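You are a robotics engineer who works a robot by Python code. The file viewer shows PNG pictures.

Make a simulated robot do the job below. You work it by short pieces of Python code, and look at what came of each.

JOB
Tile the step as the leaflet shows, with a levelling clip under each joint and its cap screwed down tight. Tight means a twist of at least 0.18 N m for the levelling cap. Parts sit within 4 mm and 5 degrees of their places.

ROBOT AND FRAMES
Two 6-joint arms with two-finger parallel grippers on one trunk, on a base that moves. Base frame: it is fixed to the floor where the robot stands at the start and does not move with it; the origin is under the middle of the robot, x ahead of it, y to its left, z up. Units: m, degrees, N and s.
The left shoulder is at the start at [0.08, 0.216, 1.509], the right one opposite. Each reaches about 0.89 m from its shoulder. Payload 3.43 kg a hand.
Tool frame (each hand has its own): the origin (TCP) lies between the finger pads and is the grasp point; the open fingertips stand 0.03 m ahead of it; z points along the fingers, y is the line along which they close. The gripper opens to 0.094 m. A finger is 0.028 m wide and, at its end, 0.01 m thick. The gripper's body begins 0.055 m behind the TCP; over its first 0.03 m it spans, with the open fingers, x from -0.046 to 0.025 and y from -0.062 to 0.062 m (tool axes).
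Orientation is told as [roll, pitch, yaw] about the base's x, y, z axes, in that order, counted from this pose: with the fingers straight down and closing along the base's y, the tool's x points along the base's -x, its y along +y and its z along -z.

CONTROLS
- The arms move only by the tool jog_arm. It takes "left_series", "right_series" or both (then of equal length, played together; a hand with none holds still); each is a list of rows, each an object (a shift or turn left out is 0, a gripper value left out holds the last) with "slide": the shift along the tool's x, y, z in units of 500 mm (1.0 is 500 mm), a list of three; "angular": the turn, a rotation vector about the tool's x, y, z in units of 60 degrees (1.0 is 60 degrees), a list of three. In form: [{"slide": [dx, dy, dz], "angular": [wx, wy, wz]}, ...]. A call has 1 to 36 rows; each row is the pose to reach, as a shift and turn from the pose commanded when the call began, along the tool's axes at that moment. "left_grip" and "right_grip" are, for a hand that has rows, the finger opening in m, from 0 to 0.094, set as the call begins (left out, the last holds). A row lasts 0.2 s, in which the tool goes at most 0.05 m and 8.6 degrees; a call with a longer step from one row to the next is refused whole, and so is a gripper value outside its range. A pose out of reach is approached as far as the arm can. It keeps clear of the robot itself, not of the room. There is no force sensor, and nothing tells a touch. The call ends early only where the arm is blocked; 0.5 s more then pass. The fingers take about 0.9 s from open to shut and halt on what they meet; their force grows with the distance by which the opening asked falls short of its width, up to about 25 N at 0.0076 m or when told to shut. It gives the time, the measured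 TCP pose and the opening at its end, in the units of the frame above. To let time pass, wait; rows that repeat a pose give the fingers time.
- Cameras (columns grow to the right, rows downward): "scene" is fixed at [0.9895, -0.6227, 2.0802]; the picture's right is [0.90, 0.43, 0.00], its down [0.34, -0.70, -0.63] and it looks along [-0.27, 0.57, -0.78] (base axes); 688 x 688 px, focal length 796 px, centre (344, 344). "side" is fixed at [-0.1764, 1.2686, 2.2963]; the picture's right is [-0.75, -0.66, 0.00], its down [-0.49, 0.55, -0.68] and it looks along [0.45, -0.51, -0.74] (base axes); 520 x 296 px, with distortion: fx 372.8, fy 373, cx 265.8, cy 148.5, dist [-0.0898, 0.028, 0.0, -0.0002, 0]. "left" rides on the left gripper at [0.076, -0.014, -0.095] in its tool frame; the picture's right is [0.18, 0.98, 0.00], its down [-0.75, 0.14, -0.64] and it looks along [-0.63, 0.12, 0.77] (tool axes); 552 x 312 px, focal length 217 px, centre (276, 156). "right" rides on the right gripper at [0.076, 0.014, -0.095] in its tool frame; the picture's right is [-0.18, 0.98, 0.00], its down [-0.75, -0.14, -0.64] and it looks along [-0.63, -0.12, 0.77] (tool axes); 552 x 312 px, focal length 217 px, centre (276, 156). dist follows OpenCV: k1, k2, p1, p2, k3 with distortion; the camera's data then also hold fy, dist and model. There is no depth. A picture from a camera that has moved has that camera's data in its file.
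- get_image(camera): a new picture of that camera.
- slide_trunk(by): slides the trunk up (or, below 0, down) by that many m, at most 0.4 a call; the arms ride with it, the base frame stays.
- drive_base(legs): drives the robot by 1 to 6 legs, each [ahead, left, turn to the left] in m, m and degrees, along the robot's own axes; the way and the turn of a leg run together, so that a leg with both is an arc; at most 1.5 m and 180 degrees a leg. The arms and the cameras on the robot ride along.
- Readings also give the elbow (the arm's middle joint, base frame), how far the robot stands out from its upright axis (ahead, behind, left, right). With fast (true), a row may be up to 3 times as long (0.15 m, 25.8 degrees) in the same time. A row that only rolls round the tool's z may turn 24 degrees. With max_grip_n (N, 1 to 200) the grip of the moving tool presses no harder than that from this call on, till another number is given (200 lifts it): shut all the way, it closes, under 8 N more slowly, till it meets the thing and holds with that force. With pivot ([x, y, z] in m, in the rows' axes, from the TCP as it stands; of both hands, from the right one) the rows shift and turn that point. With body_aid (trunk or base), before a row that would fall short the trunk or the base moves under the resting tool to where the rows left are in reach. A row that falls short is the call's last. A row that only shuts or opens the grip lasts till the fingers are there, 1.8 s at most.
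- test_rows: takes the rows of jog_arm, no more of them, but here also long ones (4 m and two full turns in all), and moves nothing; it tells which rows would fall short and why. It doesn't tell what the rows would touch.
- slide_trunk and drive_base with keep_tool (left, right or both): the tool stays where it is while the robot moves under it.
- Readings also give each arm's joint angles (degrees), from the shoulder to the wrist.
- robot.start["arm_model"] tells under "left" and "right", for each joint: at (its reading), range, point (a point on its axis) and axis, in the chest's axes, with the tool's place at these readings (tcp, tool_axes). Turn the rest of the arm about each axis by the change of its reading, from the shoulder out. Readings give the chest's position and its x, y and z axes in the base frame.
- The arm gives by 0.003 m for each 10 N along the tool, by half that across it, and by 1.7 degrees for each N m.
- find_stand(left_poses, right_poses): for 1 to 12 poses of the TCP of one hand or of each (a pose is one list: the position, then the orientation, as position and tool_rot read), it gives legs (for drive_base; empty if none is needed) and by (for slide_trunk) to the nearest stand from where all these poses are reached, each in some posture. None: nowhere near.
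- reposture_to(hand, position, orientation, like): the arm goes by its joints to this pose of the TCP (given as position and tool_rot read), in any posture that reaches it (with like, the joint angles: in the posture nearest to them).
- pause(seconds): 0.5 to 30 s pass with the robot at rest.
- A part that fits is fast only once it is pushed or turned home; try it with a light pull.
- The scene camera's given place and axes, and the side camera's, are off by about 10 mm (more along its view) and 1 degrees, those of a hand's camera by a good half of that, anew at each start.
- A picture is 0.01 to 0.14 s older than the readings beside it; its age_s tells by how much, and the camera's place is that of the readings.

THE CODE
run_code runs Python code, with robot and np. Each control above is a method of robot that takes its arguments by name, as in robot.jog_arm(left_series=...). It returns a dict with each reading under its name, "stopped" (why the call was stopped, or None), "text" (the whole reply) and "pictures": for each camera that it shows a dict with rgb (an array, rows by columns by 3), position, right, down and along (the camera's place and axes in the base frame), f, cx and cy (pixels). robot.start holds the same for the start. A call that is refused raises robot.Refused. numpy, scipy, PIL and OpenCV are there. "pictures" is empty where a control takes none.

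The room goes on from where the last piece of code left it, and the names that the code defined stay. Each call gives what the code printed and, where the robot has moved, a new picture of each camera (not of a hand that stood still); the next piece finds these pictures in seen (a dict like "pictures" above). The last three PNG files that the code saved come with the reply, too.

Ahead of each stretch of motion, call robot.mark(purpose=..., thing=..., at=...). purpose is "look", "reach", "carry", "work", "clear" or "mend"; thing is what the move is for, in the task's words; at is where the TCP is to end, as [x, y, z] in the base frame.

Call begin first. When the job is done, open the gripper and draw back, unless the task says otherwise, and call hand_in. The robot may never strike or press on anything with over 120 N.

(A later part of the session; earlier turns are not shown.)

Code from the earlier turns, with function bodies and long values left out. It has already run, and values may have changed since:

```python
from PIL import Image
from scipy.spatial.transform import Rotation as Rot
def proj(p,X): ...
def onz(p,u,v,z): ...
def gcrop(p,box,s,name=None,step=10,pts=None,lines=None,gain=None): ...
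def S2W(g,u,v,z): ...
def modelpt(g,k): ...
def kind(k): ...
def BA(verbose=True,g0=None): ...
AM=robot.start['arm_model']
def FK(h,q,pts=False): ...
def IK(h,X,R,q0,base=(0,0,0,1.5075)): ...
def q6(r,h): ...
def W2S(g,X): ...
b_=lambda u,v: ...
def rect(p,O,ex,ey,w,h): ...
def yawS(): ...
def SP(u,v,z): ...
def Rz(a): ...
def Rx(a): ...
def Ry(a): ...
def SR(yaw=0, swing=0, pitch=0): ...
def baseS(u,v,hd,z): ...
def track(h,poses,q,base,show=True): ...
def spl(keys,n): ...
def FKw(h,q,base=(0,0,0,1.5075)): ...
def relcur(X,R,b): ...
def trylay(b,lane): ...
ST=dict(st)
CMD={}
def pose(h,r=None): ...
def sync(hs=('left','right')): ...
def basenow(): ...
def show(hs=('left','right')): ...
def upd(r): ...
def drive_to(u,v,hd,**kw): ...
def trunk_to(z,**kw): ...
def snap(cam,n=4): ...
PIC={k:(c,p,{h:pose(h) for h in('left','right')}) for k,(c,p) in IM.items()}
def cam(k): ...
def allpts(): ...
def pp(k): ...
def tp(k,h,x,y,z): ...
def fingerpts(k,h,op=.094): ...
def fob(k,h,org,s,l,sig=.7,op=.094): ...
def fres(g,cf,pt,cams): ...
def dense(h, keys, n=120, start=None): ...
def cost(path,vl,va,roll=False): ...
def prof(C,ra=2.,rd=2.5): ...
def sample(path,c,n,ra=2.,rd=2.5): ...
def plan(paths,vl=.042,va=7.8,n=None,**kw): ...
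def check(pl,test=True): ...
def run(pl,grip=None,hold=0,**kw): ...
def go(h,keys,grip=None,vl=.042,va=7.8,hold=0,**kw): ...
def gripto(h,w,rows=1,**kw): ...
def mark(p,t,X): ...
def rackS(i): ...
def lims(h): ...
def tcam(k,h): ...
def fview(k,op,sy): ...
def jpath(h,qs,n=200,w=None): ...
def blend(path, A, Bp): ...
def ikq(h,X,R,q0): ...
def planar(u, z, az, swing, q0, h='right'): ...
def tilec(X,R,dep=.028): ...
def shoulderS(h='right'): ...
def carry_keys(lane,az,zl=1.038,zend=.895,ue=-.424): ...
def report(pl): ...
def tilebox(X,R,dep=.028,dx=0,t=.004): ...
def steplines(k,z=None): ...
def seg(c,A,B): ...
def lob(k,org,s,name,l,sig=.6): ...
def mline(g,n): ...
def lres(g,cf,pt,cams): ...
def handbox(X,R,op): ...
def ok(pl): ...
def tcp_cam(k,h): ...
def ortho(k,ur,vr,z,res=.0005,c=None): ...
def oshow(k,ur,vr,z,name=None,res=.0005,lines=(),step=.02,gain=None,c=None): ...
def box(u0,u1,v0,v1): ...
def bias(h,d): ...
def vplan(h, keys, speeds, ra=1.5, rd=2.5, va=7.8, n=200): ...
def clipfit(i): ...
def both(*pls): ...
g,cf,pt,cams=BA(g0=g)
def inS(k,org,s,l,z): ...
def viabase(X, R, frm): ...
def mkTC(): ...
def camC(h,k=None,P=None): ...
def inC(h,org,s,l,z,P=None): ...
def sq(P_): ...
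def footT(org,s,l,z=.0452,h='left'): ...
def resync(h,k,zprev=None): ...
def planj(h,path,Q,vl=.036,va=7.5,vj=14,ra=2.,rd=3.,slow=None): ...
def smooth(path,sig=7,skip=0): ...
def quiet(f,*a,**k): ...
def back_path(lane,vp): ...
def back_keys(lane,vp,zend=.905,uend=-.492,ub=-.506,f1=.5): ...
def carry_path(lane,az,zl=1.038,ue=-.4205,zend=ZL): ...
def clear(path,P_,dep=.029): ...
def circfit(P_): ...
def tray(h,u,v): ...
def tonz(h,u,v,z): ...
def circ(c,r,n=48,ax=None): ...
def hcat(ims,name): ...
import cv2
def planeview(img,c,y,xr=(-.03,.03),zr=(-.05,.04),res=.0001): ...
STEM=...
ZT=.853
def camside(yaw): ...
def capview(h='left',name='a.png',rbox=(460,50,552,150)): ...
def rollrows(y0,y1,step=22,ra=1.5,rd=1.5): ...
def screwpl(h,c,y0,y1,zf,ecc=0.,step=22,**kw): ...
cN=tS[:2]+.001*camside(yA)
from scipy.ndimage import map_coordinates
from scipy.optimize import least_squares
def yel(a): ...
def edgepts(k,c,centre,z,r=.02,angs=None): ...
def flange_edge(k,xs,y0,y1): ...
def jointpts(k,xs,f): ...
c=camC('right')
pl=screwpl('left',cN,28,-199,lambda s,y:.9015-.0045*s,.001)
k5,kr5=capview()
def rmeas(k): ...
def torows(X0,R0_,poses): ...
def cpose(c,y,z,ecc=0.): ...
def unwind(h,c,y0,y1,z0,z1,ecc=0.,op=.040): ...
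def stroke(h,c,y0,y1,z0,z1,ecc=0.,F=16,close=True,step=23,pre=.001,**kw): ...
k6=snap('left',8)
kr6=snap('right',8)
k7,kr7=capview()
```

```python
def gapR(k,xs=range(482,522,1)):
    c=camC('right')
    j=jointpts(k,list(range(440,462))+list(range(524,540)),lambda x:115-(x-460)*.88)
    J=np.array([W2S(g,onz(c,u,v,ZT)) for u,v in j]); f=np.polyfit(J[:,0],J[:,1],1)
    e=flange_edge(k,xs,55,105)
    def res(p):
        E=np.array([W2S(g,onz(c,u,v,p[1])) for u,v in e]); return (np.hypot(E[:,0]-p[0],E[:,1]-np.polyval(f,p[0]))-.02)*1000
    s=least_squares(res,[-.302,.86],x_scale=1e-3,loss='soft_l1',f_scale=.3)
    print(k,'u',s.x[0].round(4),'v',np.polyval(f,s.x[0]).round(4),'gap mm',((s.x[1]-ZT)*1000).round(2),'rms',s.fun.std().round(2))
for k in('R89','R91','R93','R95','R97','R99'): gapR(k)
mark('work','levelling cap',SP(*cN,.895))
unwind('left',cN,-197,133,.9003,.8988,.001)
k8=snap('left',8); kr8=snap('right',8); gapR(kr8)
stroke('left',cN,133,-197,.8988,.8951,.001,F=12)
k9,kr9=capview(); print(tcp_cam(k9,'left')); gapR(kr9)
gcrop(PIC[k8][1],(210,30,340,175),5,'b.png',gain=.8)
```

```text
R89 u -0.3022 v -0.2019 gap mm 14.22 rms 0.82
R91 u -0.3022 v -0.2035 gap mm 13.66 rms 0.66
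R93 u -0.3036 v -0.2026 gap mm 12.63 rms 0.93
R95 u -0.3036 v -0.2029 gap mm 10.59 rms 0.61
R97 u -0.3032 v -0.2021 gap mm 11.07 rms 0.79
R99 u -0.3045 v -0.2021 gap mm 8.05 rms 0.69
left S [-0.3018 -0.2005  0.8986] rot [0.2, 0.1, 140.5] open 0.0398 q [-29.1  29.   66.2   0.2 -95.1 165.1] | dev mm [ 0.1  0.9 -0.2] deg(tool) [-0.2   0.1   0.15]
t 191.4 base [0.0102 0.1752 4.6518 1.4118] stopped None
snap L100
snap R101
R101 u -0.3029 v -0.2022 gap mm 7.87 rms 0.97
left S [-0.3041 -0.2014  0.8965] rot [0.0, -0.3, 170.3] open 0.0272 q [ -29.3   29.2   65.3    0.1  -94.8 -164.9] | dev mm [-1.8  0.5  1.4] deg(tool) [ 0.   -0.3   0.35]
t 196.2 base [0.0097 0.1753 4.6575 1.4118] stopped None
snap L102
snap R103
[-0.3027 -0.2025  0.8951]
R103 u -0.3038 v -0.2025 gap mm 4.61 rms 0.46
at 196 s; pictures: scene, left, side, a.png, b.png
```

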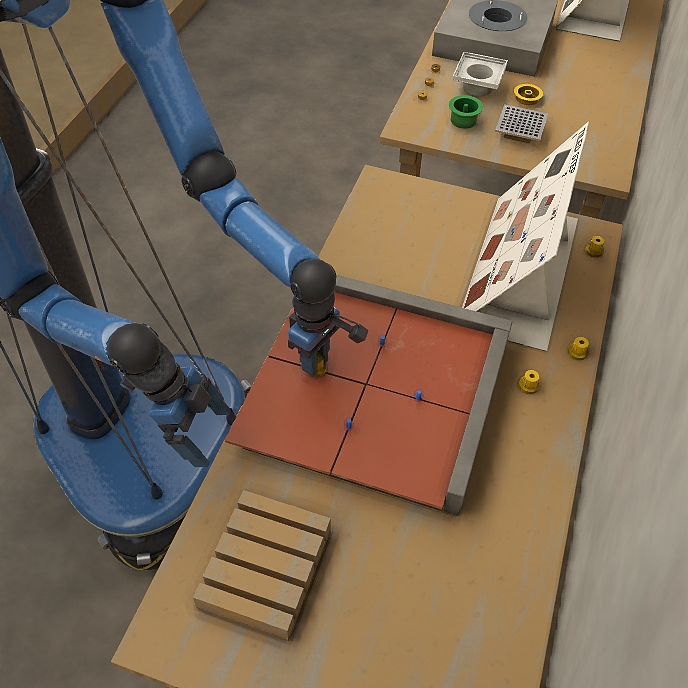

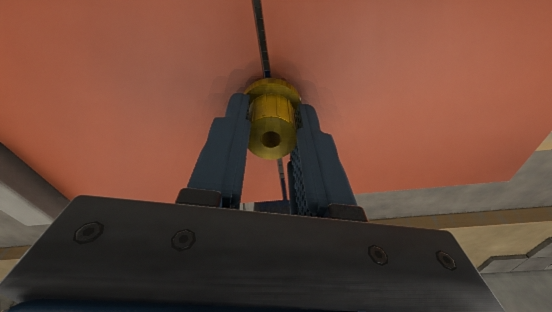

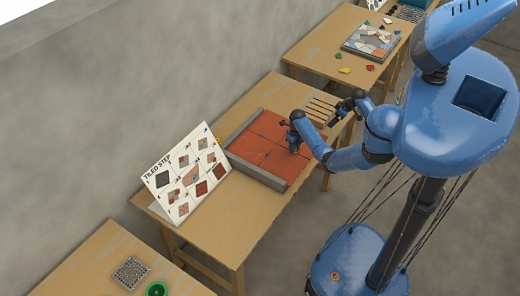

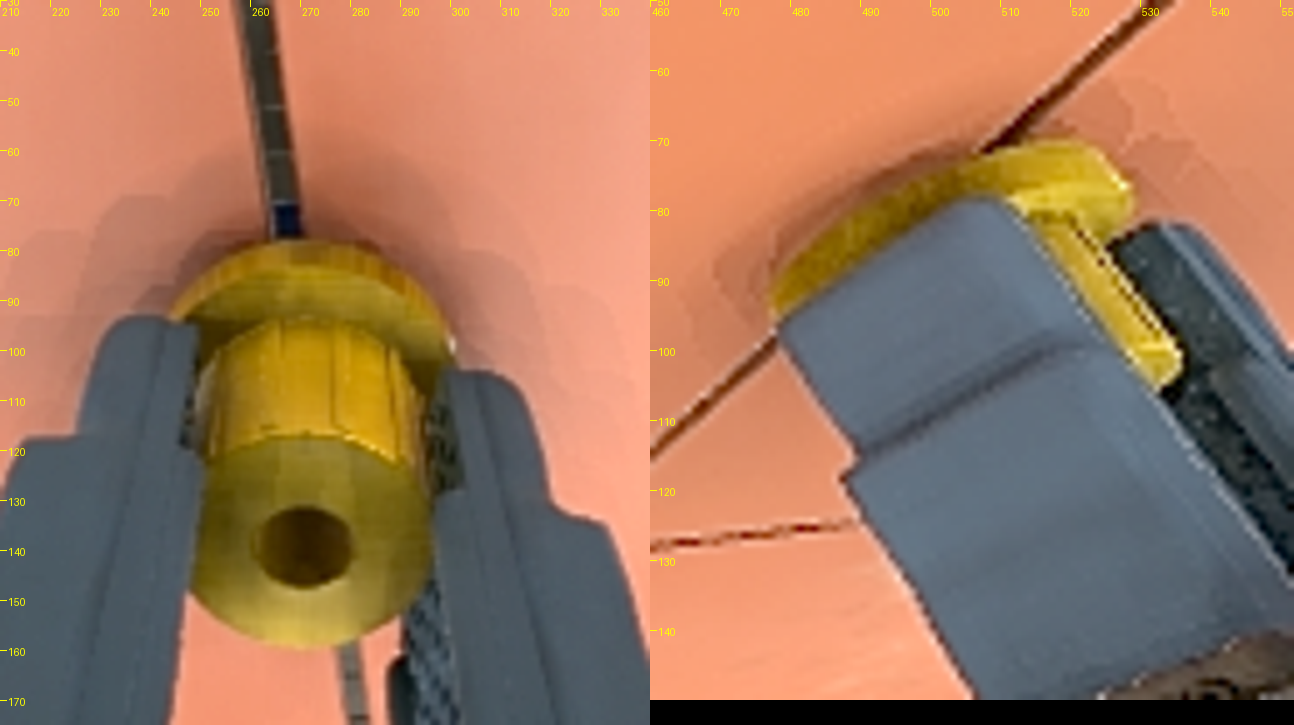

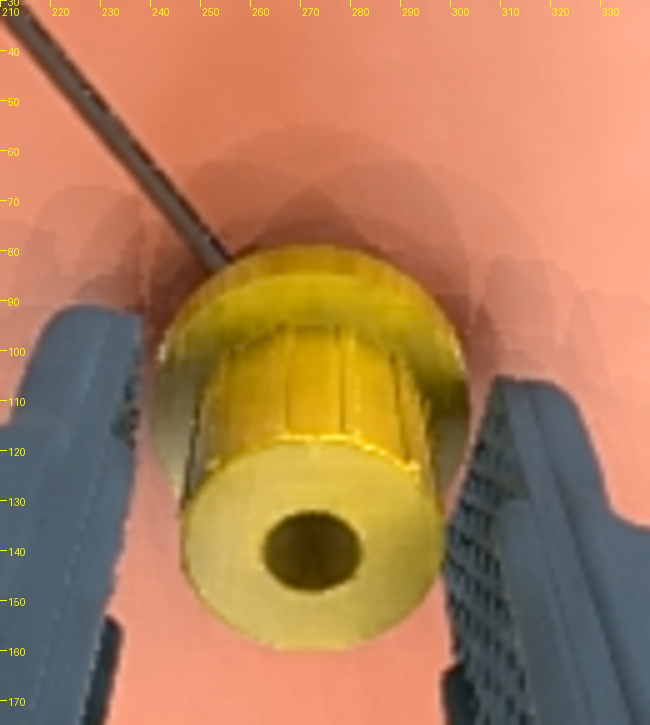

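```python
ks=snap('scene',12)
a=oshow('sc78',(-.43,.02),(-.43,.02),ZT,res=.0007,lines=[box(-.403,0,-.403,0)])
b=oshow(ks,(-.43,.02),(-.43,.02),ZT,res=.0007,lines=[box(-.403,0,-.403,0)])
hcat([a,b],'a.png')
def ljoint(k,P,rows=range(5,62)):
    a=PIC[k][1]['rgb'].astype(float); r=a[...,0]-a[...,1]; c=camC('left',P=P); out=[]
    for y in rows:
        row=r[y,230:300]; bg=np.median(row); i=np.argmin(row); lo=row[i]; th=(bg+lo)/2
        l=i
        while row[l]<th: l-=1
        rr=i
        while row[rr]<th: rr+=1
        xl=230+l+(row[l]-th)/(row[l]-row[l+1])+.5; xr=230+rr-(row[rr]-th)/(row[rr]-row[rr-1])+.5
        out.append([W2S(g,onz(c,x,y+.5,ZT))[:2] for x in(xl,xr)])
    o=np.array(out); print(k,'u',o[[0,-1],0,0].round(3),'v edges',o[:,:,1].mean(0).round(4),'width',(np.abs(o[:,0,1]-o[:,1,1]).mean()*1000).round(2),'slope deg',[np.degrees(np.polyfit(o[:,i,0],o[:,i,1],1)[0]).round(2) for i in(0,1)])
ljoint('L94',cpose(cN,-199,.902,.001)); ljoint('L98',cpose(cN,-197,.9003,.001)); ljoint('L102',cpose(cN,-197,.8955,.001))
hcat([Image.fromarray(PIC[k][1]['rgb'][:210]).resize((1104,420),Image.BICUBIC) for k in('L102',)],'b.png')
```

```text
snap sc104
L94 u [-0.245 -0.273] v edges [-0.2015 -0.2045] width 2.99 slope deg [-0.19, 0.03]
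L98 u [-0.245 -0.273] v edges [-0.2017 -0.2047] width 2.97 slope deg [0.52, 0.47]
L102 u [-0.244 -0.271] v edges [-0.2013 -0.2052] width 3.85 slope deg [0.33, 0.25]
at 196 s; pictures: a.png, b.png
```

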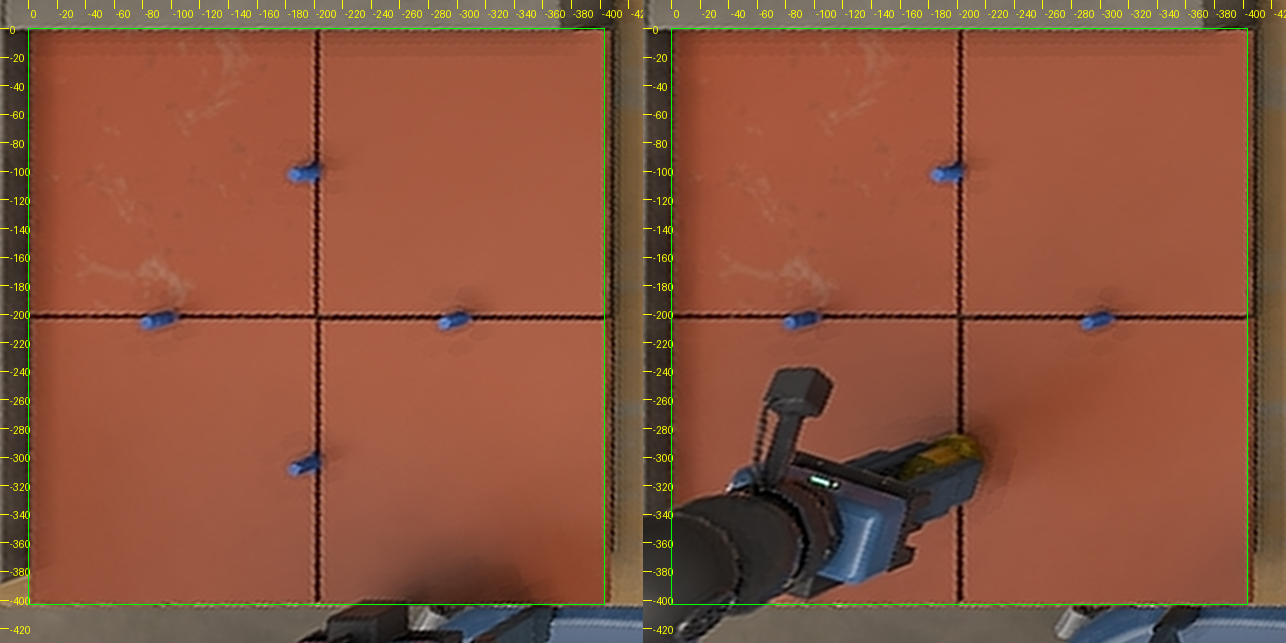

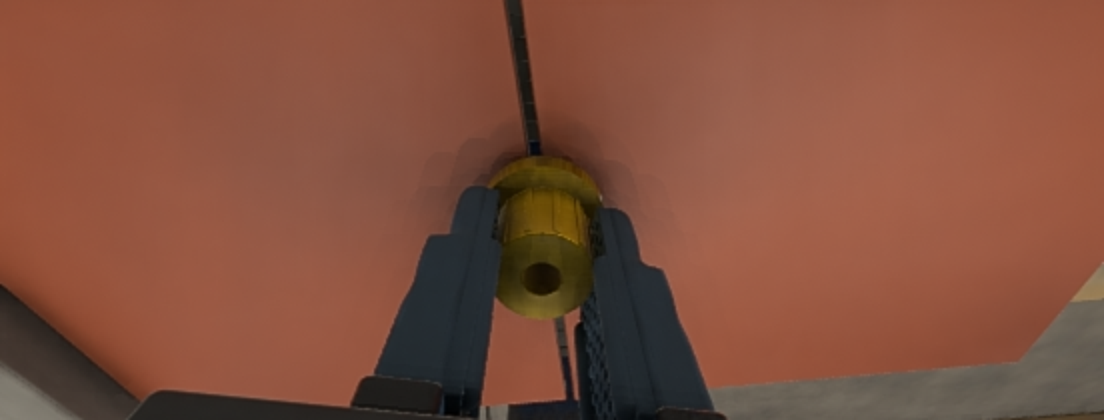

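```python
def hole(k,guess=(271,139),r=13):
    a=PIC[k][1]['rgb'].astype(float); x0,y0=int(guess[0]),int(guess[1])
    for it in range(2):
        w=a[y0-r:y0+r+1,x0-r:x0+r+1]; I=w[...,0]+w[...,1]
        yy,xx=np.mgrid[-r:r+1,-r:r+1]; lo=np.median(I[np.hypot(xx,yy)<4])
        # edge points along rays
        P_=[]
        for t in np.linspace(0,2*np.pi,48,endpoint=False):
            s=np.arange(3,r,.1); v=map_coordinates(I,[r+s*np.sin(t),r+s*np.cos(t)],order=3,mode='nearest')
            i=np.argmax(np.gradient(v)); P_.append((x0+.5+s[i]*np.cos(t),y0+.5+s[i]*np.sin(t)))
        P_=np.array(P_); f=lambda p:(np.hypot((P_[:,0]-p[0])/p[2],(P_[:,1]-p[1])/p[3])-1)*9
        s=least_squares(f,[x0,y0,10,8],loss='soft_l1',f_scale=.2); x0,y0=int(s.x[0]),int(s.x[1])
    return s.x
for k in('L83','L85','L88','L90','L92','L94','L96','L98','L100','L102'): print(k,hole(k).round(2))
mark('work','levelling cap',SP(*cN,.891))
unwind('left',cN,-197,-47,.8951,.8955,.001)
ka=snap('left',8); print(hole(ka))
pl=screwpl('left',cN,-47,133,lambda s,y:.8955,.001,23); run(pl)
kb=snap('left',8); print(hole(kb))
hcat([gcrop(PIC[k][1],(210,30,340,175),5,gain=.8) for k in(ka,kb)],'a.png')
for k,y in((ka,-47),(kb,133)):
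    h_=hole(k); print(tonz('left',h_[0],h_[1],.0044), W2S(g,onz(camC('left',P=cpose(cN,y,.8955,.001)),h_[0],h_[1],.8911)))
```

```text
L83 [270.71 139.33   9.81   8.07]
L85 [270.73 139.39   9.95   8.01]
L88 [270.71 139.39   9.95   8.01]
L90 [270.76 140.64  10.08   8.14]
L92 [270.73 140.52  10.11   7.91]
L94 [270.64 140.82   9.9    8.12]
L96 [271.93 137.68   9.93   7.98]
L98 [270.77 137.77   9.57   8.1 ]
L100 [272.44 140.34   9.92   8.1 ]
L102 [270.93 139.54   9.65   8.27]
left S [-0.3011 -0.2028  0.8957] rot [0.2, -0.2, -39.6] open 0.04 q [-29.3  29.4  65.   -0.1 -94.2 -14.9] | dev mm [-0.5  0.1  0.2] deg(tool) [-0.2  -0.2   0.25]
t 198.9 base [0.0103 0.1751 4.6518 1.4118] stopped None
snap L105
[269.8863 141.1029   9.9468   7.9361]
left S [-0.3018 -0.2003  0.8949] rot [0.0, -0.2, 140.7] open 0.04 q [-29.2  29.2  65.3   0.  -94.6 165.2] | dev mm [ 0.1  1.1 -0.6] deg(tool) [-0.   -0.2  -0.05]
t 201.2 base [0.0104 0.1751 4.6518 1.4118] stopped None
snap L106
[272.7402 141.8007   9.9802   7.935 ]
[0.0013 0.0003 0.0044] [-0.3013 -0.2018  0.8911]
[0.0011 0.0018 0.0044] [-0.3025 -0.2035  0.8911]
at 201 s; pictures: scene, left, side, a.png
```

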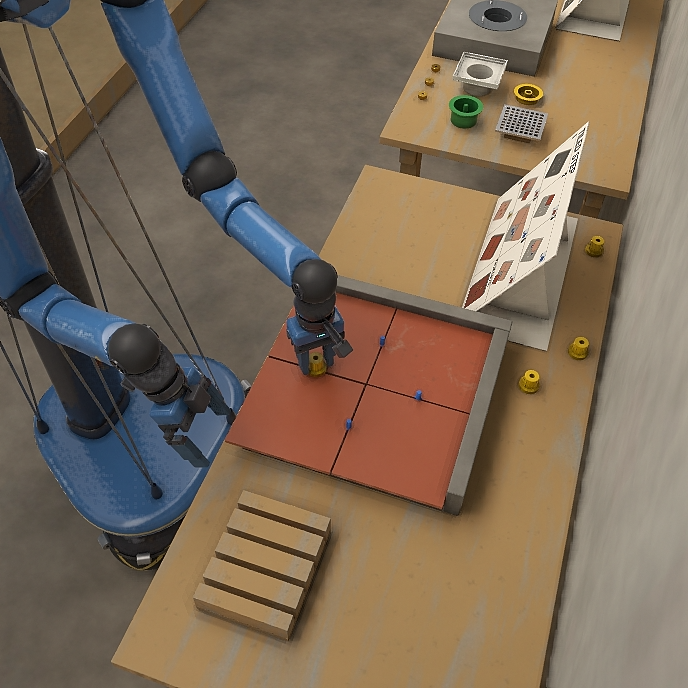

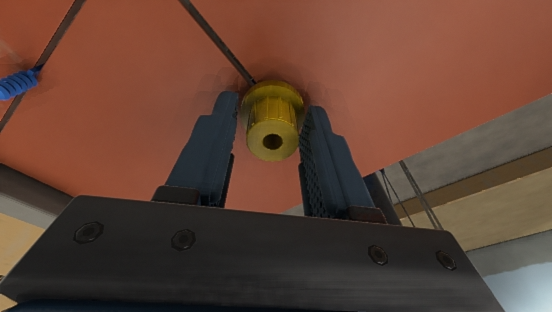

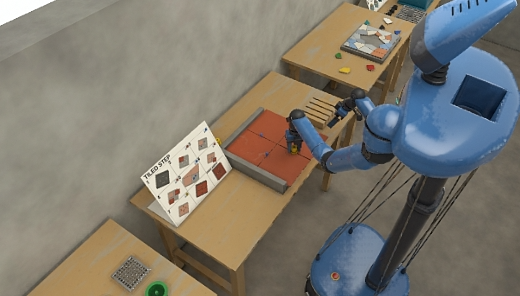

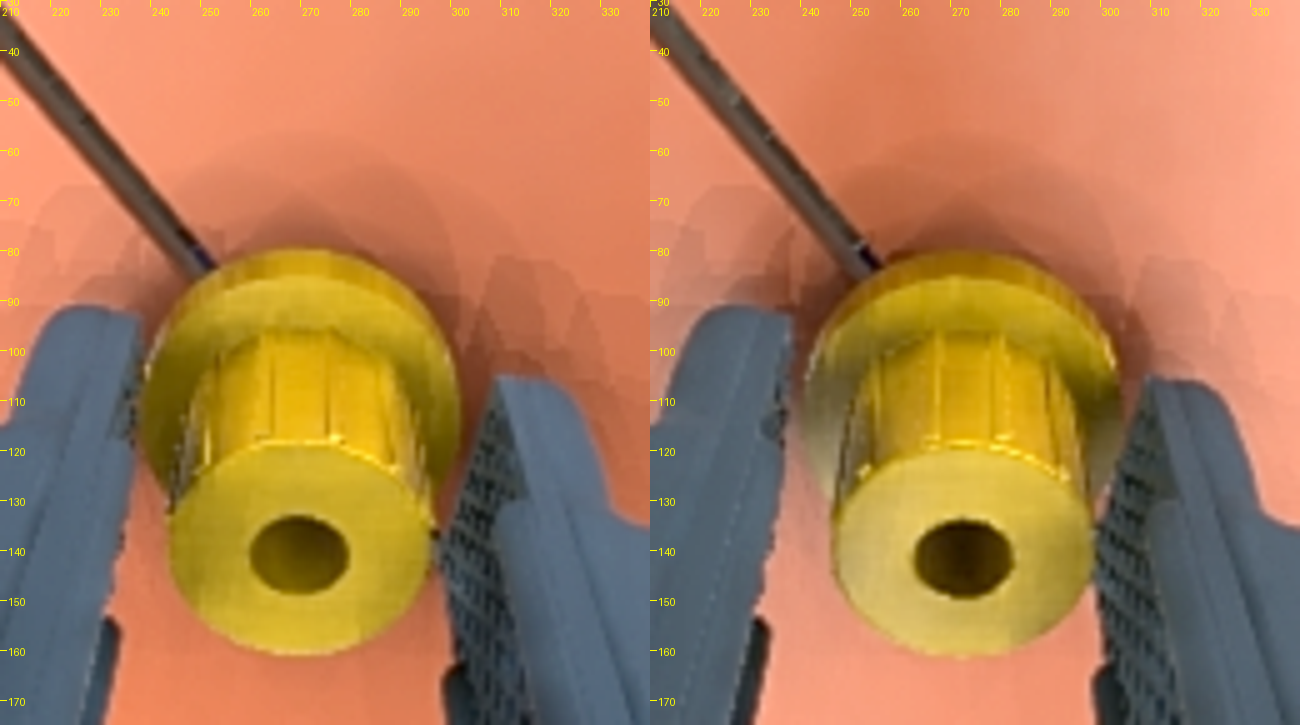

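```python
cN=np.array([-.3019,-.2027])
stroke('left',cN,133,-197,.8955,.8919,.001,F=12)
k10,kr10=capview(); print(tcp_cam(k10,'left'),hole(k10)); gapR(kr10); ljoint(k10,cpose(cN,-197,.8919,.001))
```

```text
left S [-0.3045 -0.2013  0.8934] rot [0.0, -0.1, 170.5] open 0.0256 q [ -29.4   29.    65.     0.1  -94.2 -164.7] | dev mm [-1.6  1.1  1.5] deg(tool) [ 0.   -0.1   0.15]
t 206.3 base [0.0102 0.1754 4.6518 1.4118] stopped None
snap L107
snap R108
[-0.3042 -0.202   0.8955] [270.5736 141.0367   9.7369   8.0417]
R108 u -0.3047 v -0.2021 gap mm 1.13 rms 0.25
L107 u [-0.245 -0.271] v edges [-0.2015 -0.2053] width 3.81 slope deg [0.07, -0.17]
at 206 s; pictures: scene, left, side, a.png
```

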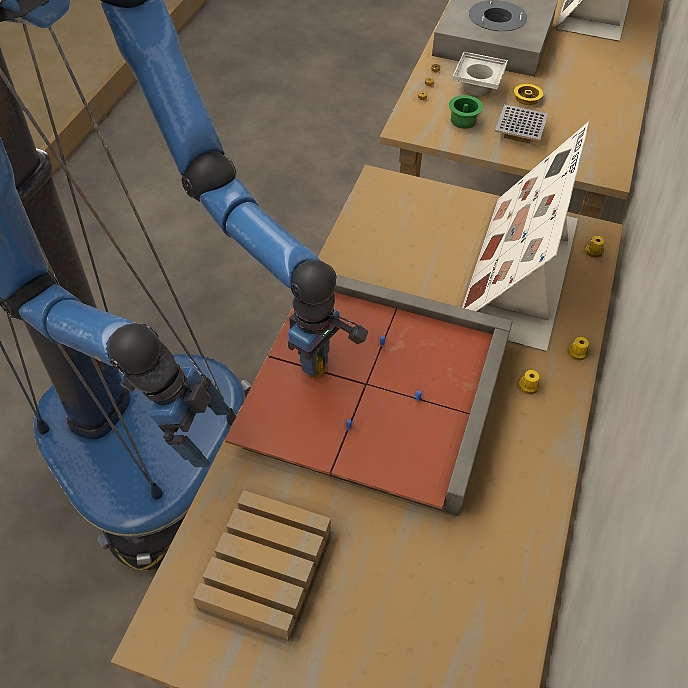

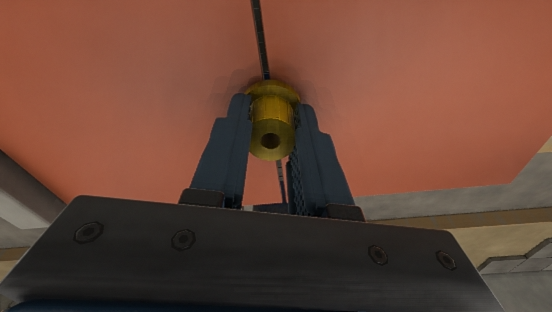

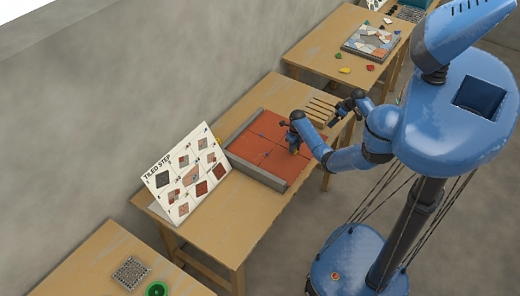

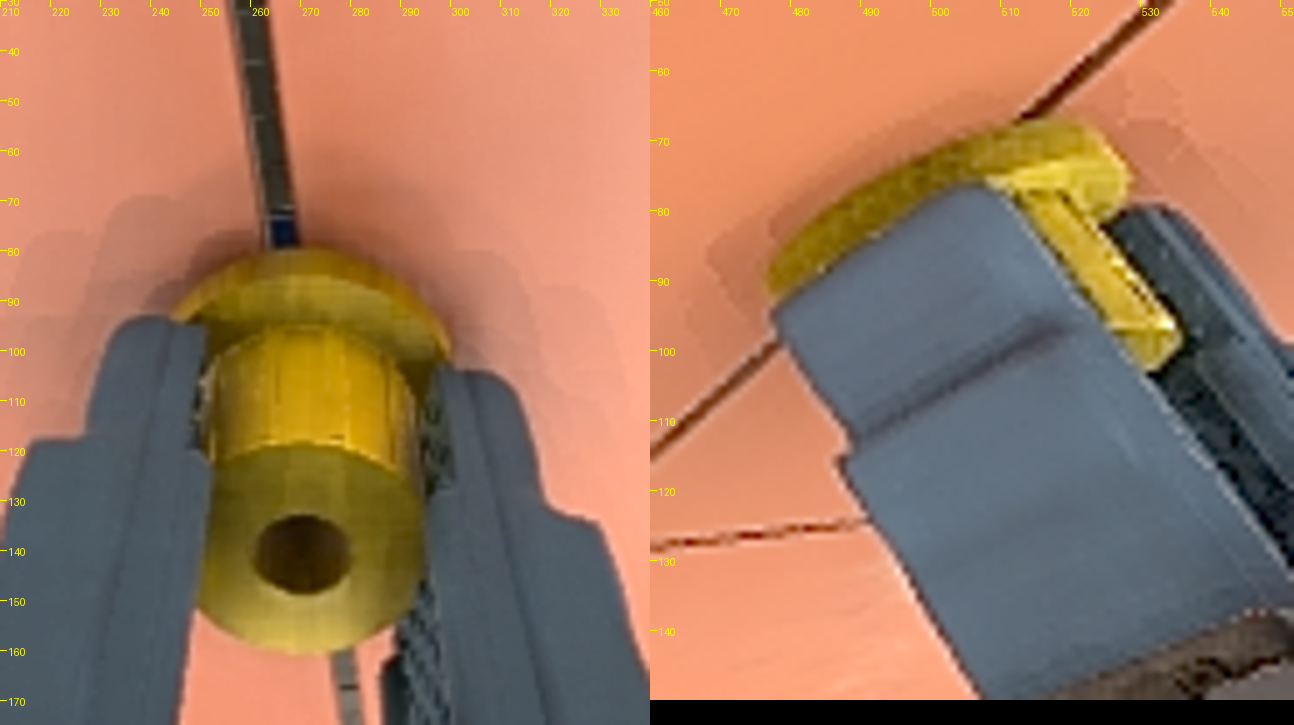

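```python
cN=np.array([-.3024,-.2026])
mark('work','levelling cap',SP(*cN,.891))
unwind('left',cN,-197,43,.8919,.8925,.001)
k11=snap('left',8); print(hole(k11))
stroke('left',cN,43,-107,.8925,.8911,.001,F=12,step=16,rd=2.5)
k12,kr12=capview(); print(tcp_cam(k12,'left'),hole(k12)); gapR(kr12)
gcrop(PIC[k11][1],(210,30,340,175),5,'b.png',gain=.8)
```

```text
left S [-0.3003 -0.2019  0.8931] rot [-0.1, 0.1, 50.7] open 0.0396 q [-29.3  29.2  64.8   0.  -94.   75.3] | dev mm [1.4 0.1 0.6] deg(tool) [ 0.1   0.1  -0.05]
t 209.8 base [0.0104 0.1751 4.6518 1.4118] stopped None
snap L109
[271.0329 140.1526   9.9495   7.9479]
left S [-0.3039 -0.2024  0.8921] rot [0.0, 0.0, -99.2] open 0.0255 q [-29.4  29.1  64.7   0.  -93.8 -74.4] | dev mm [-1.2  1.2  1. ] deg(tool) [ 0.    0.   -0.15]
t 214.1 base [0.0101 0.1753 4.6518 1.4118] stopped None
snap L110
snap R111
[-0.3016 -0.2026  0.8913] [270.2635 143.0629   9.812    7.924 ]
R111 u -0.3046 v -0.202 gap mm 0.29 rms 7.25
at 214 s; pictures: scene, left, side, a.png, b.png
```

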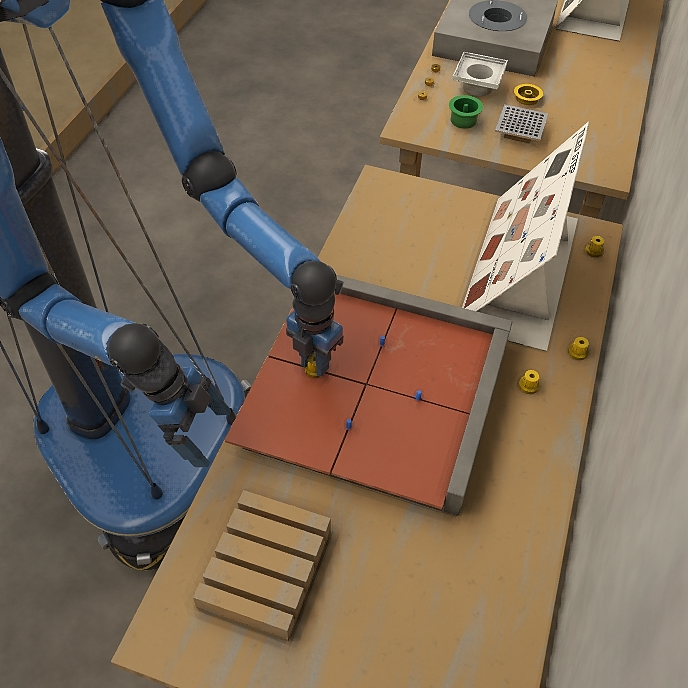

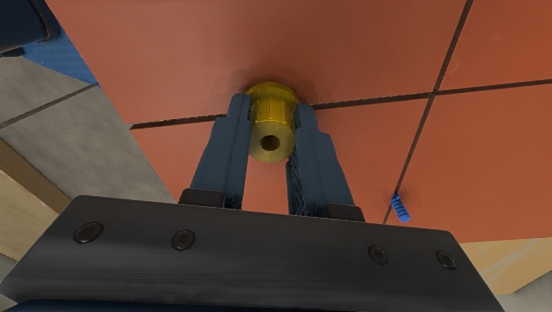

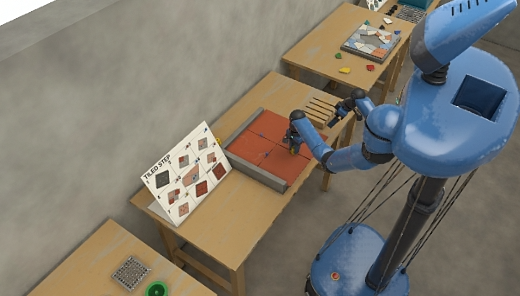

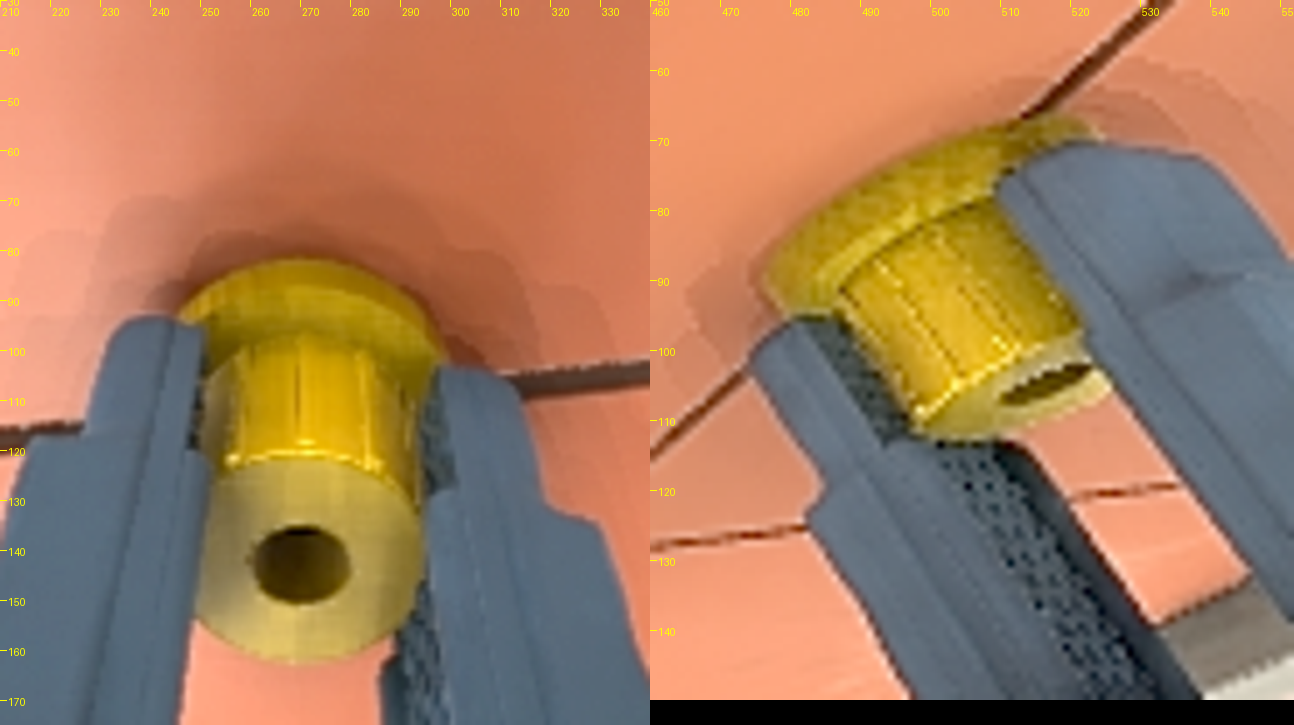

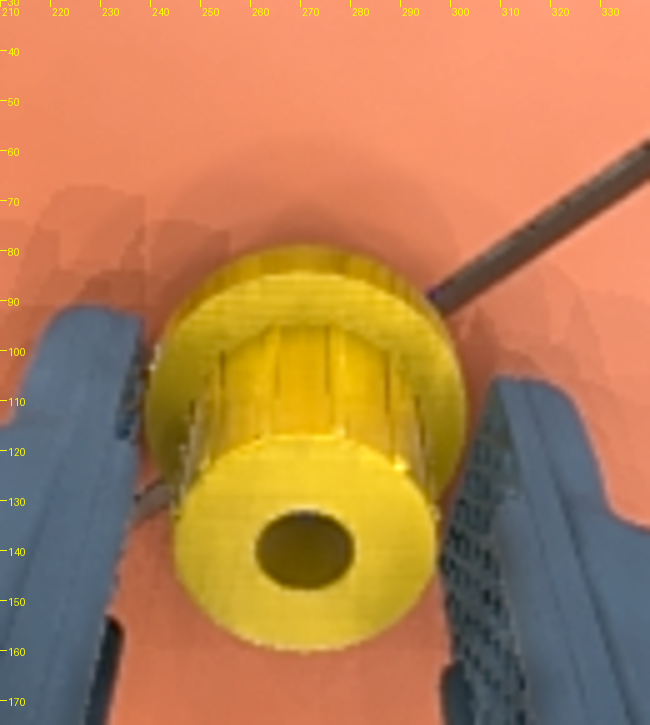

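```python
stroke('left',cN,-107,-132,.8915,.8915,.0,F=18,step=9,pre=0)
k13=snap('left',10); print(hole(k13)); q_l=q6(ST,'left')
gripto('left',.045)
k14=snap('left',10); print(hole(k14)); print(q_l-q6(ST,'left'))
def relrot(ka,kb,h='left',z=ZT,mask=None,show=False):
    # in-plane rigid motion of the tile joints between two pictures taken at the same commanded pose
    c=camC(h); ims=[]
    X0=W2S(g,CMD[h][0]); res=.0005; us=np.arange(X0[0]+.22,X0[0]-.22,-res); vs=np.arange(X0[1]+.22,X0[1]-.22,-res)
    U,V=np.meshgrid(us,vs,indexing='ij'); cs,sn=np.cos(g['yaw']),np.sin(g['yaw'])
    Wp=np.stack([g['x0']+cs*U-sn*V,g['y0']+sn*U+cs*V,0*U+z],-1).reshape(-1,3)
    dep=(Wp-c['position'])@c['along']
    uv=proj(c,Wp).reshape(len(us),len(vs),2).astype(np.float32)-.5
    okm=(dep.reshape(U.shape)>.03)&(uv[...,0]>3)&(uv[...,0]<548)&(uv[...,1]>3)&(uv[...,1]<195)&(U>-.398)&(U<-.005)&(V>-.398)&(V<-.005)
    okm&=~((uv[...,0]>165)&(uv[...,0]<385)&(uv[...,1]>72))
    for s_ in STEM.values(): okm&=np.hypot(U-s_[0],V-s_[1])>.03
    out=[]
    for k in(ka,kb):
        a=cv2.remap(PIC[k][1]['rgb'].astype(np.float32)[...,0],uv[...,0],uv[...,1],cv2.INTER_CUBIC)
        a=a/cv2.GaussianBlur(a,(0,0),12); out.append(cv2.GaussianBlur(a,(0,0),1.5))
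    okm=cv2.erode(okm.astype(np.uint8),np.ones((15,15)))>0
    okm&=(np.abs(U+.2015)<.008)|(np.abs(V+.2025)<.008)
    i,j=np.nonzero(okm); c0=.22/res
    def f(p):
        th=np.radians(p[0]); di,dj=i-c0,j-c0
        return map_coordinates(out[1],[c0+di*np.cos(th)-dj*np.sin(th)+p[1],c0+di*np.sin(th)+dj*np.cos(th)+p[2]],order=1)-out[0][i,j]
    s=least_squares(f,[0,0,0],diff_step=None,x_scale=[.1,1,1],jac='3-point',loss='soft_l1',f_scale=.03)
    print('turn deg',s.x[0].round(3),'-> N m',(s.x[0]/1.7).round(3),'shift mm',(-s.x[1:]*res*1000).round(2),'n',len(i))
    if show: hcat([Image.fromarray((np.clip(o*(.6+.4*okm),0,1.2)*210).astype(np.uint8)).convert('RGB') for o in out],'b.png')
    return s.x
relrot(k13,k14,show=True)
hcat([gcrop(PIC[k][1],(210,30,340,175),5,gain=.8) for k in(k13,k14)],'a.png')
```

```text
left S [-0.3037 -0.2024  0.8921] rot [0.0, 0.0, -123.6] open 0.0255 q [-29.4  29.2  64.6   0.  -93.8 -99. ] | dev mm [-1.3  0.2  0.6] deg(tool) [ 0.    0.   -0.75]
t 215.7 base [0.0102 0.1752 4.6575 1.4119] stopped None
snap L112
[270.1106 143.2898  10.0828   7.8802]
left S [-0.3034 -0.2027  0.8917] rot [0.0, 0.0, -124.2] open 0.0454 q [-29.4  29.2  64.5   0.  -93.8 -99.5] | dev mm [-1.  -0.1  0.2] deg(tool) [ 0.    0.   -0.15]
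t 216.5 base [0.0105 0.1751 4.6461 1.4118] stopped None
snap L113
[269.3604 143.62     9.8725   7.8023]
[0.  0.  0.1 0.  0.  0.5]
code101:19: RuntimeWarning: invalid value encountered in divide
  a=a/cv2.GaussianBlur(a,(0,0),12); out.append(cv2.GaussianBlur(a,(0,0),1.5))
turn deg 0.541 -> N m 0.318 shift mm [-0.19  0.06] n 8297
code101:28: RuntimeWarning: invalid value encountered in cast
  if show: hcat([Image.fromarray((np.clip(o*(.6+.4*okm),0,1.2)*210).astype(np.uint8)).convert('RGB') for o in out],'b.png')
at 217 s; pictures: scene, left, side, b.png, a.png
```

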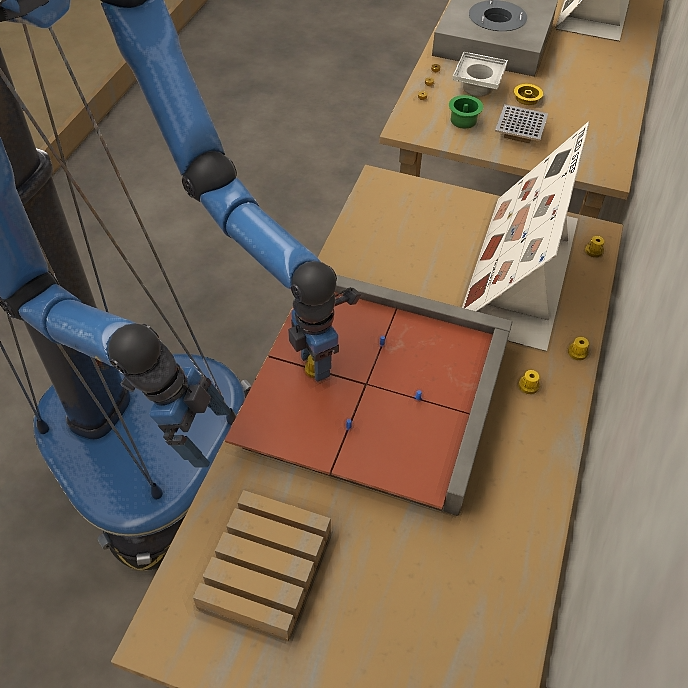

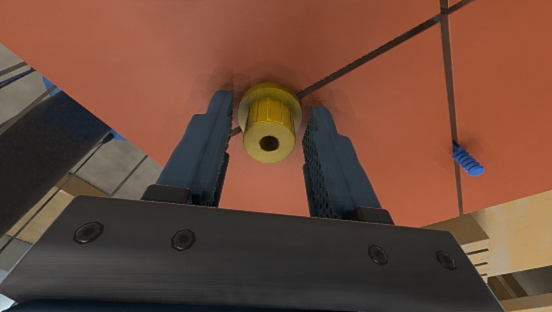

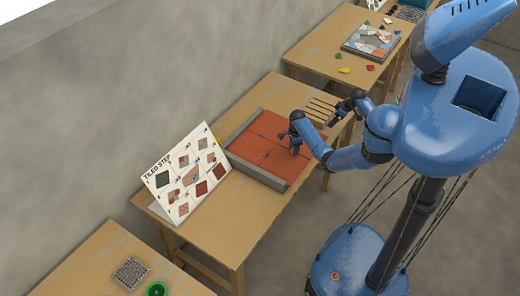

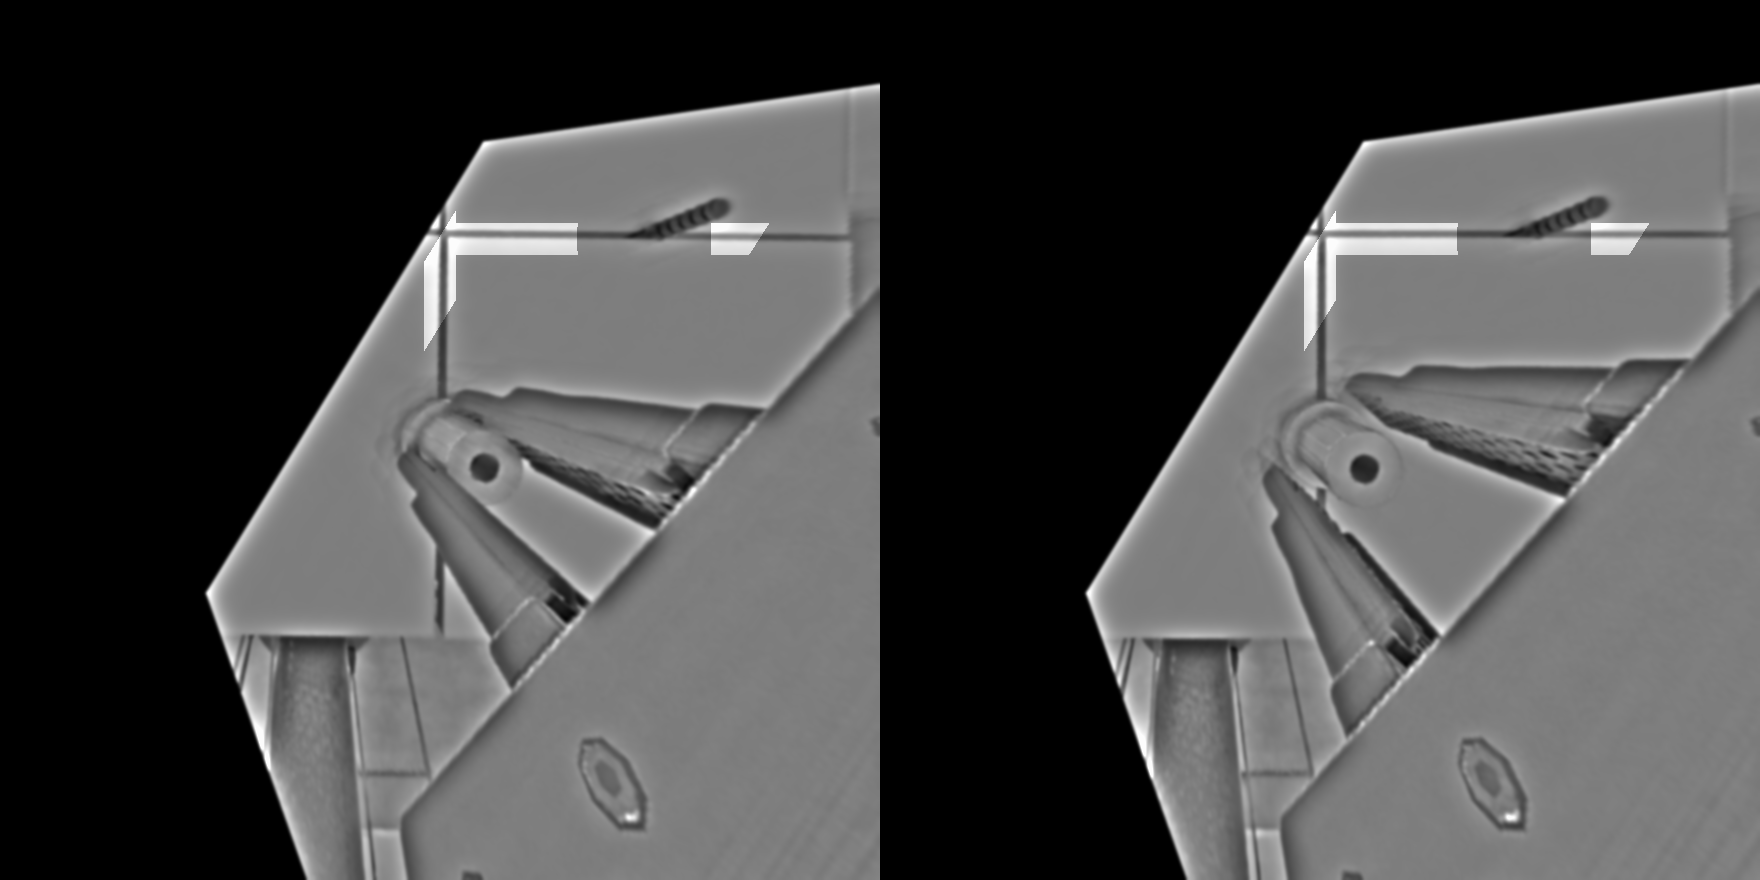

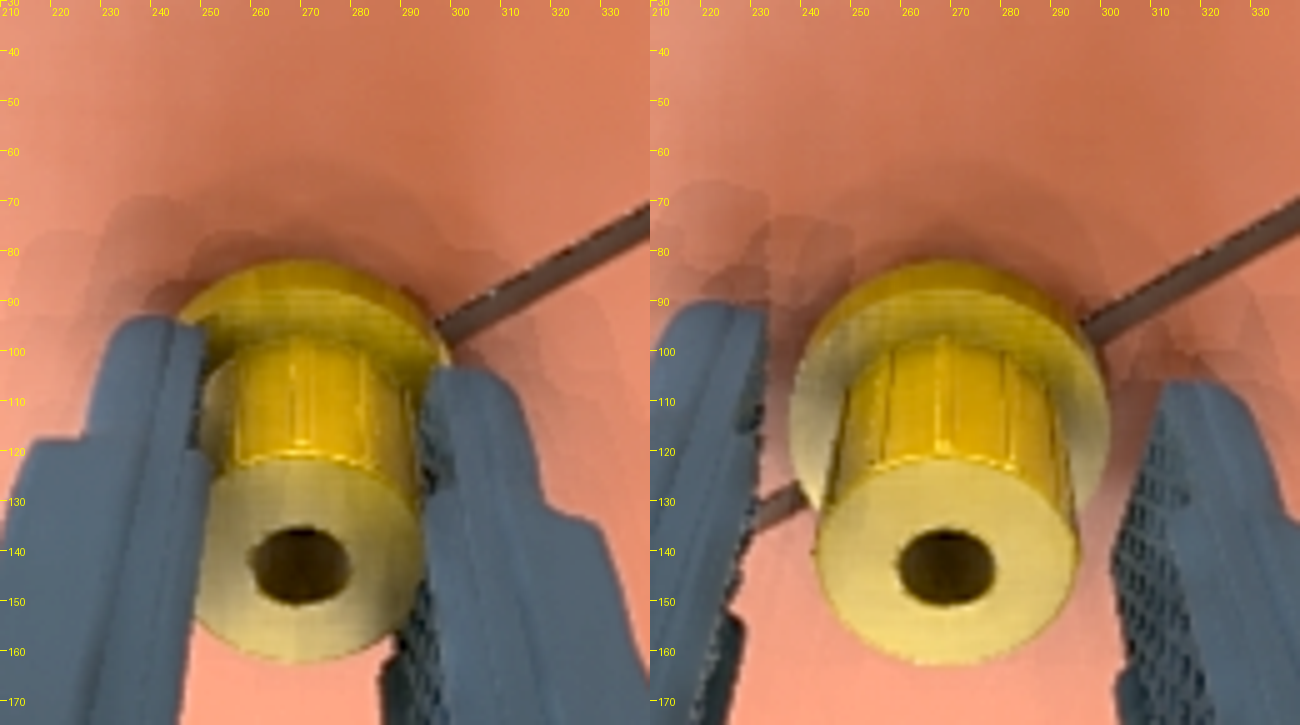

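```python
ks=snap('scene',12); kd=snap('side',8)
b=basenow()
def torobot(X): return Rz(b[2]).T@(X-[b[0],b[1],0])
for n,(u,v) in dict(left=(120,362),front=(213,397),right=(157,495),rear=(43,430)).items(): print(n,torobot(onz(cam(ks),u,v,.30)).round(3))
print(AM['right']['point'],AM['right']['tcp'])
def tiltgrasp(c,az,th,up=False,zb=.8023,beyond=.005,clr=.0025):
    # TCP pose for a cap whose bottom centre is (c,zb); fingers lean th toward azimuth az; camera on the upper side if up
    R=SR(az+180,0,-th) if up else SR(az,0,th)
    t=np.radians(th); d=np.array([np.cos(np.radians(az)),np.sin(np.radians(az))])
    Pz=zb+.006+clr+.014*np.sin(t); Pxy=np.array(c)+beyond*d
    return SP(*Pxy,Pz)-.0295*R[:,2],R
cB=W2S(g,pt['capB'])[:2];cC=W2S(g,pt['capC'])[:2];cD=W2S(g,pt['capD'])[:2]
def tryik(h,P,base,q0):
    q,e=IK(h,*P,np.array(q0,float),base); return q.round(0),round(e,3)
for st in((-.61,-.04,25),(-.61,-.10,35),(-.61,-.14,45)):
  for z in(1.41,1.38):
    B_=baseS(*st,z); print(st,z,'sh',W2S(g,Rz(B_[2])@np.array(AM['right']['point'][1])+[B_[0],B_[1],z]).round(3))
    print('  B',tryik('right',(SP(*cB,.8405),SR(10)),B_,[0,40,40,0,-80,0]))
    for th,az in((25,55),(30,55)): print('  C',th,tryik('right',tiltgrasp(cC,az,th),B_,[0,40,40,0,-60,0]))
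    for s in'RF': print('  ',s,tryik('right',(SP(*STEM[s],.93),SR(0)),B_,[0,0,100,0,-100,0]))
```

```text
snap sc114
snap sd115
left [-0.145  0.149  0.3  ]
front [0.15  0.142 0.3  ]
right [ 0.16  -0.172  0.3  ]
rear [-0.21 -0.12  0.3 ]
[[0.0796, -0.2158, 0.1021], [0.0797, -0.2157, 0.0002], [0.1012, -0.2054, -0.1059], [0.184, -0.1655, -0.3452], [0.2812, -0.1186, -0.3382], [0.4593, -0.0327, -0.2513], [0.4593, -0.0327, -0.3213]] [0.4593, -0.0327, -0.4563]
(-0.61, -0.04, 25) 1.41 sh [-0.447 -0.202  1.41 ]
  B (array([ 11.,  38.,  40.,  -0., -78.,   4.]), 0.0)
  C 25 (array([  7.,  50.,  12.,  21., -39., -49.]), 0.128)
  C 30 (array([  8.,  49.,  12.,  27., -37., -55.]), 0.083)
   R (array([  48.,  -12.,  125.,   -0., -112.,  -23.]), 0.0)
   F (array([  25.,    0.,  112.,   -0., -112.,    0.]), 0.0)
(-0.61, -0.04, 25) 1.38 sh [-0.447 -0.202  1.38 ]
  B (array([ 11.,  36.,  49.,  -0., -85.,   4.]), 0.0)
  C 25 (array([  7.,  53.,  12.,  20., -46., -49.]), 0.025)
  C 30 (array([  8.,  47.,  24.,  24., -49., -51.]), 0.0)
   R (array([  48.,  -13.,  131.,   -0., -114.,  -23.]), 0.067)
   F (array([  25.,   -0.,  118.,   -0., -114.,    0.]), 0.071)
(-0.61, -0.1, 35) 1.41 sh [-0.421 -0.231  1.41 ]
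  B (array([ 17.,  34.,  48.,  -0., -82.,   8.]), 0.0)
  C 25 (array([ 14.,  50.,  12.,  20., -41., -46.]), 0.05)
  C 30 (array([ 15.,  49.,  12.,  27., -40., -52.]), 0.001)
   R (array([  54.,  -18.,  129.,   -0., -111.,  -19.]), 0.0)
   F (array([  30.,   -4.,  116.,   -0., -113.,    5.]), 0.0)
(-0.61, -0.1, 35) 1.38 sh [-0.421 -0.231  1.38 ]
  B (array([ 17.,  32.,  56.,  -0., -88.,   8.]), 0.0)
  C 25 (array([ 14.,  45.,  30.,  17., -55., -41.]), 0.0)
  C 30 (array([ 15.,  40.,  38.,  21., -54., -44.]), 0.0)
   R (array([  54.,  -18.,  135.,   -0., -114.,  -19.]), 0.05)
   F (array([  30.,   -4.,  122.,   -0., -114.,    5.]), 0.076)
(-0.61, -0.14, 45) 1.41 sh [-0.401 -0.236  1.41 ]
  B (array([ 26.,  29.,  55.,  -0., -85.,   9.]), 0.0)
  C 25 (array([ 23.,  43.,  28.,  17., -50., -41.]), 0.0)
  C 30 (array([ 24.,  38.,  35.,  21., -50., -44.]), 0.0)
   R (array([  64.,  -22.,  132.,   -0., -110.,  -19.]), 0.0)
   F (array([  38.,   -7.,  119.,   -0., -113.,    7.]), 0.0)
(-0.61, -0.14, 45) 1.38 sh [-0.401 -0.236  1.38 ]
  B (array([ 26.,  28.,  62.,  -0., -91.,   9.]), 0.0)
  C 25 (array([ 23.,  38.,  42.,  15., -60., -38.]), 0.0)
  C 30 (array([ 24.,  35.,  47.,  19., -58., -41.]), 0.0)
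   R (array([  64.,  -22.,  137.,   -0., -114.,  -19.]), 0.035)
   F (array([  38.,   -7.,  125.,   -0., -114.,    7.]), 0.076)
at 217 s; pictures: none, as the robot has not moved
```

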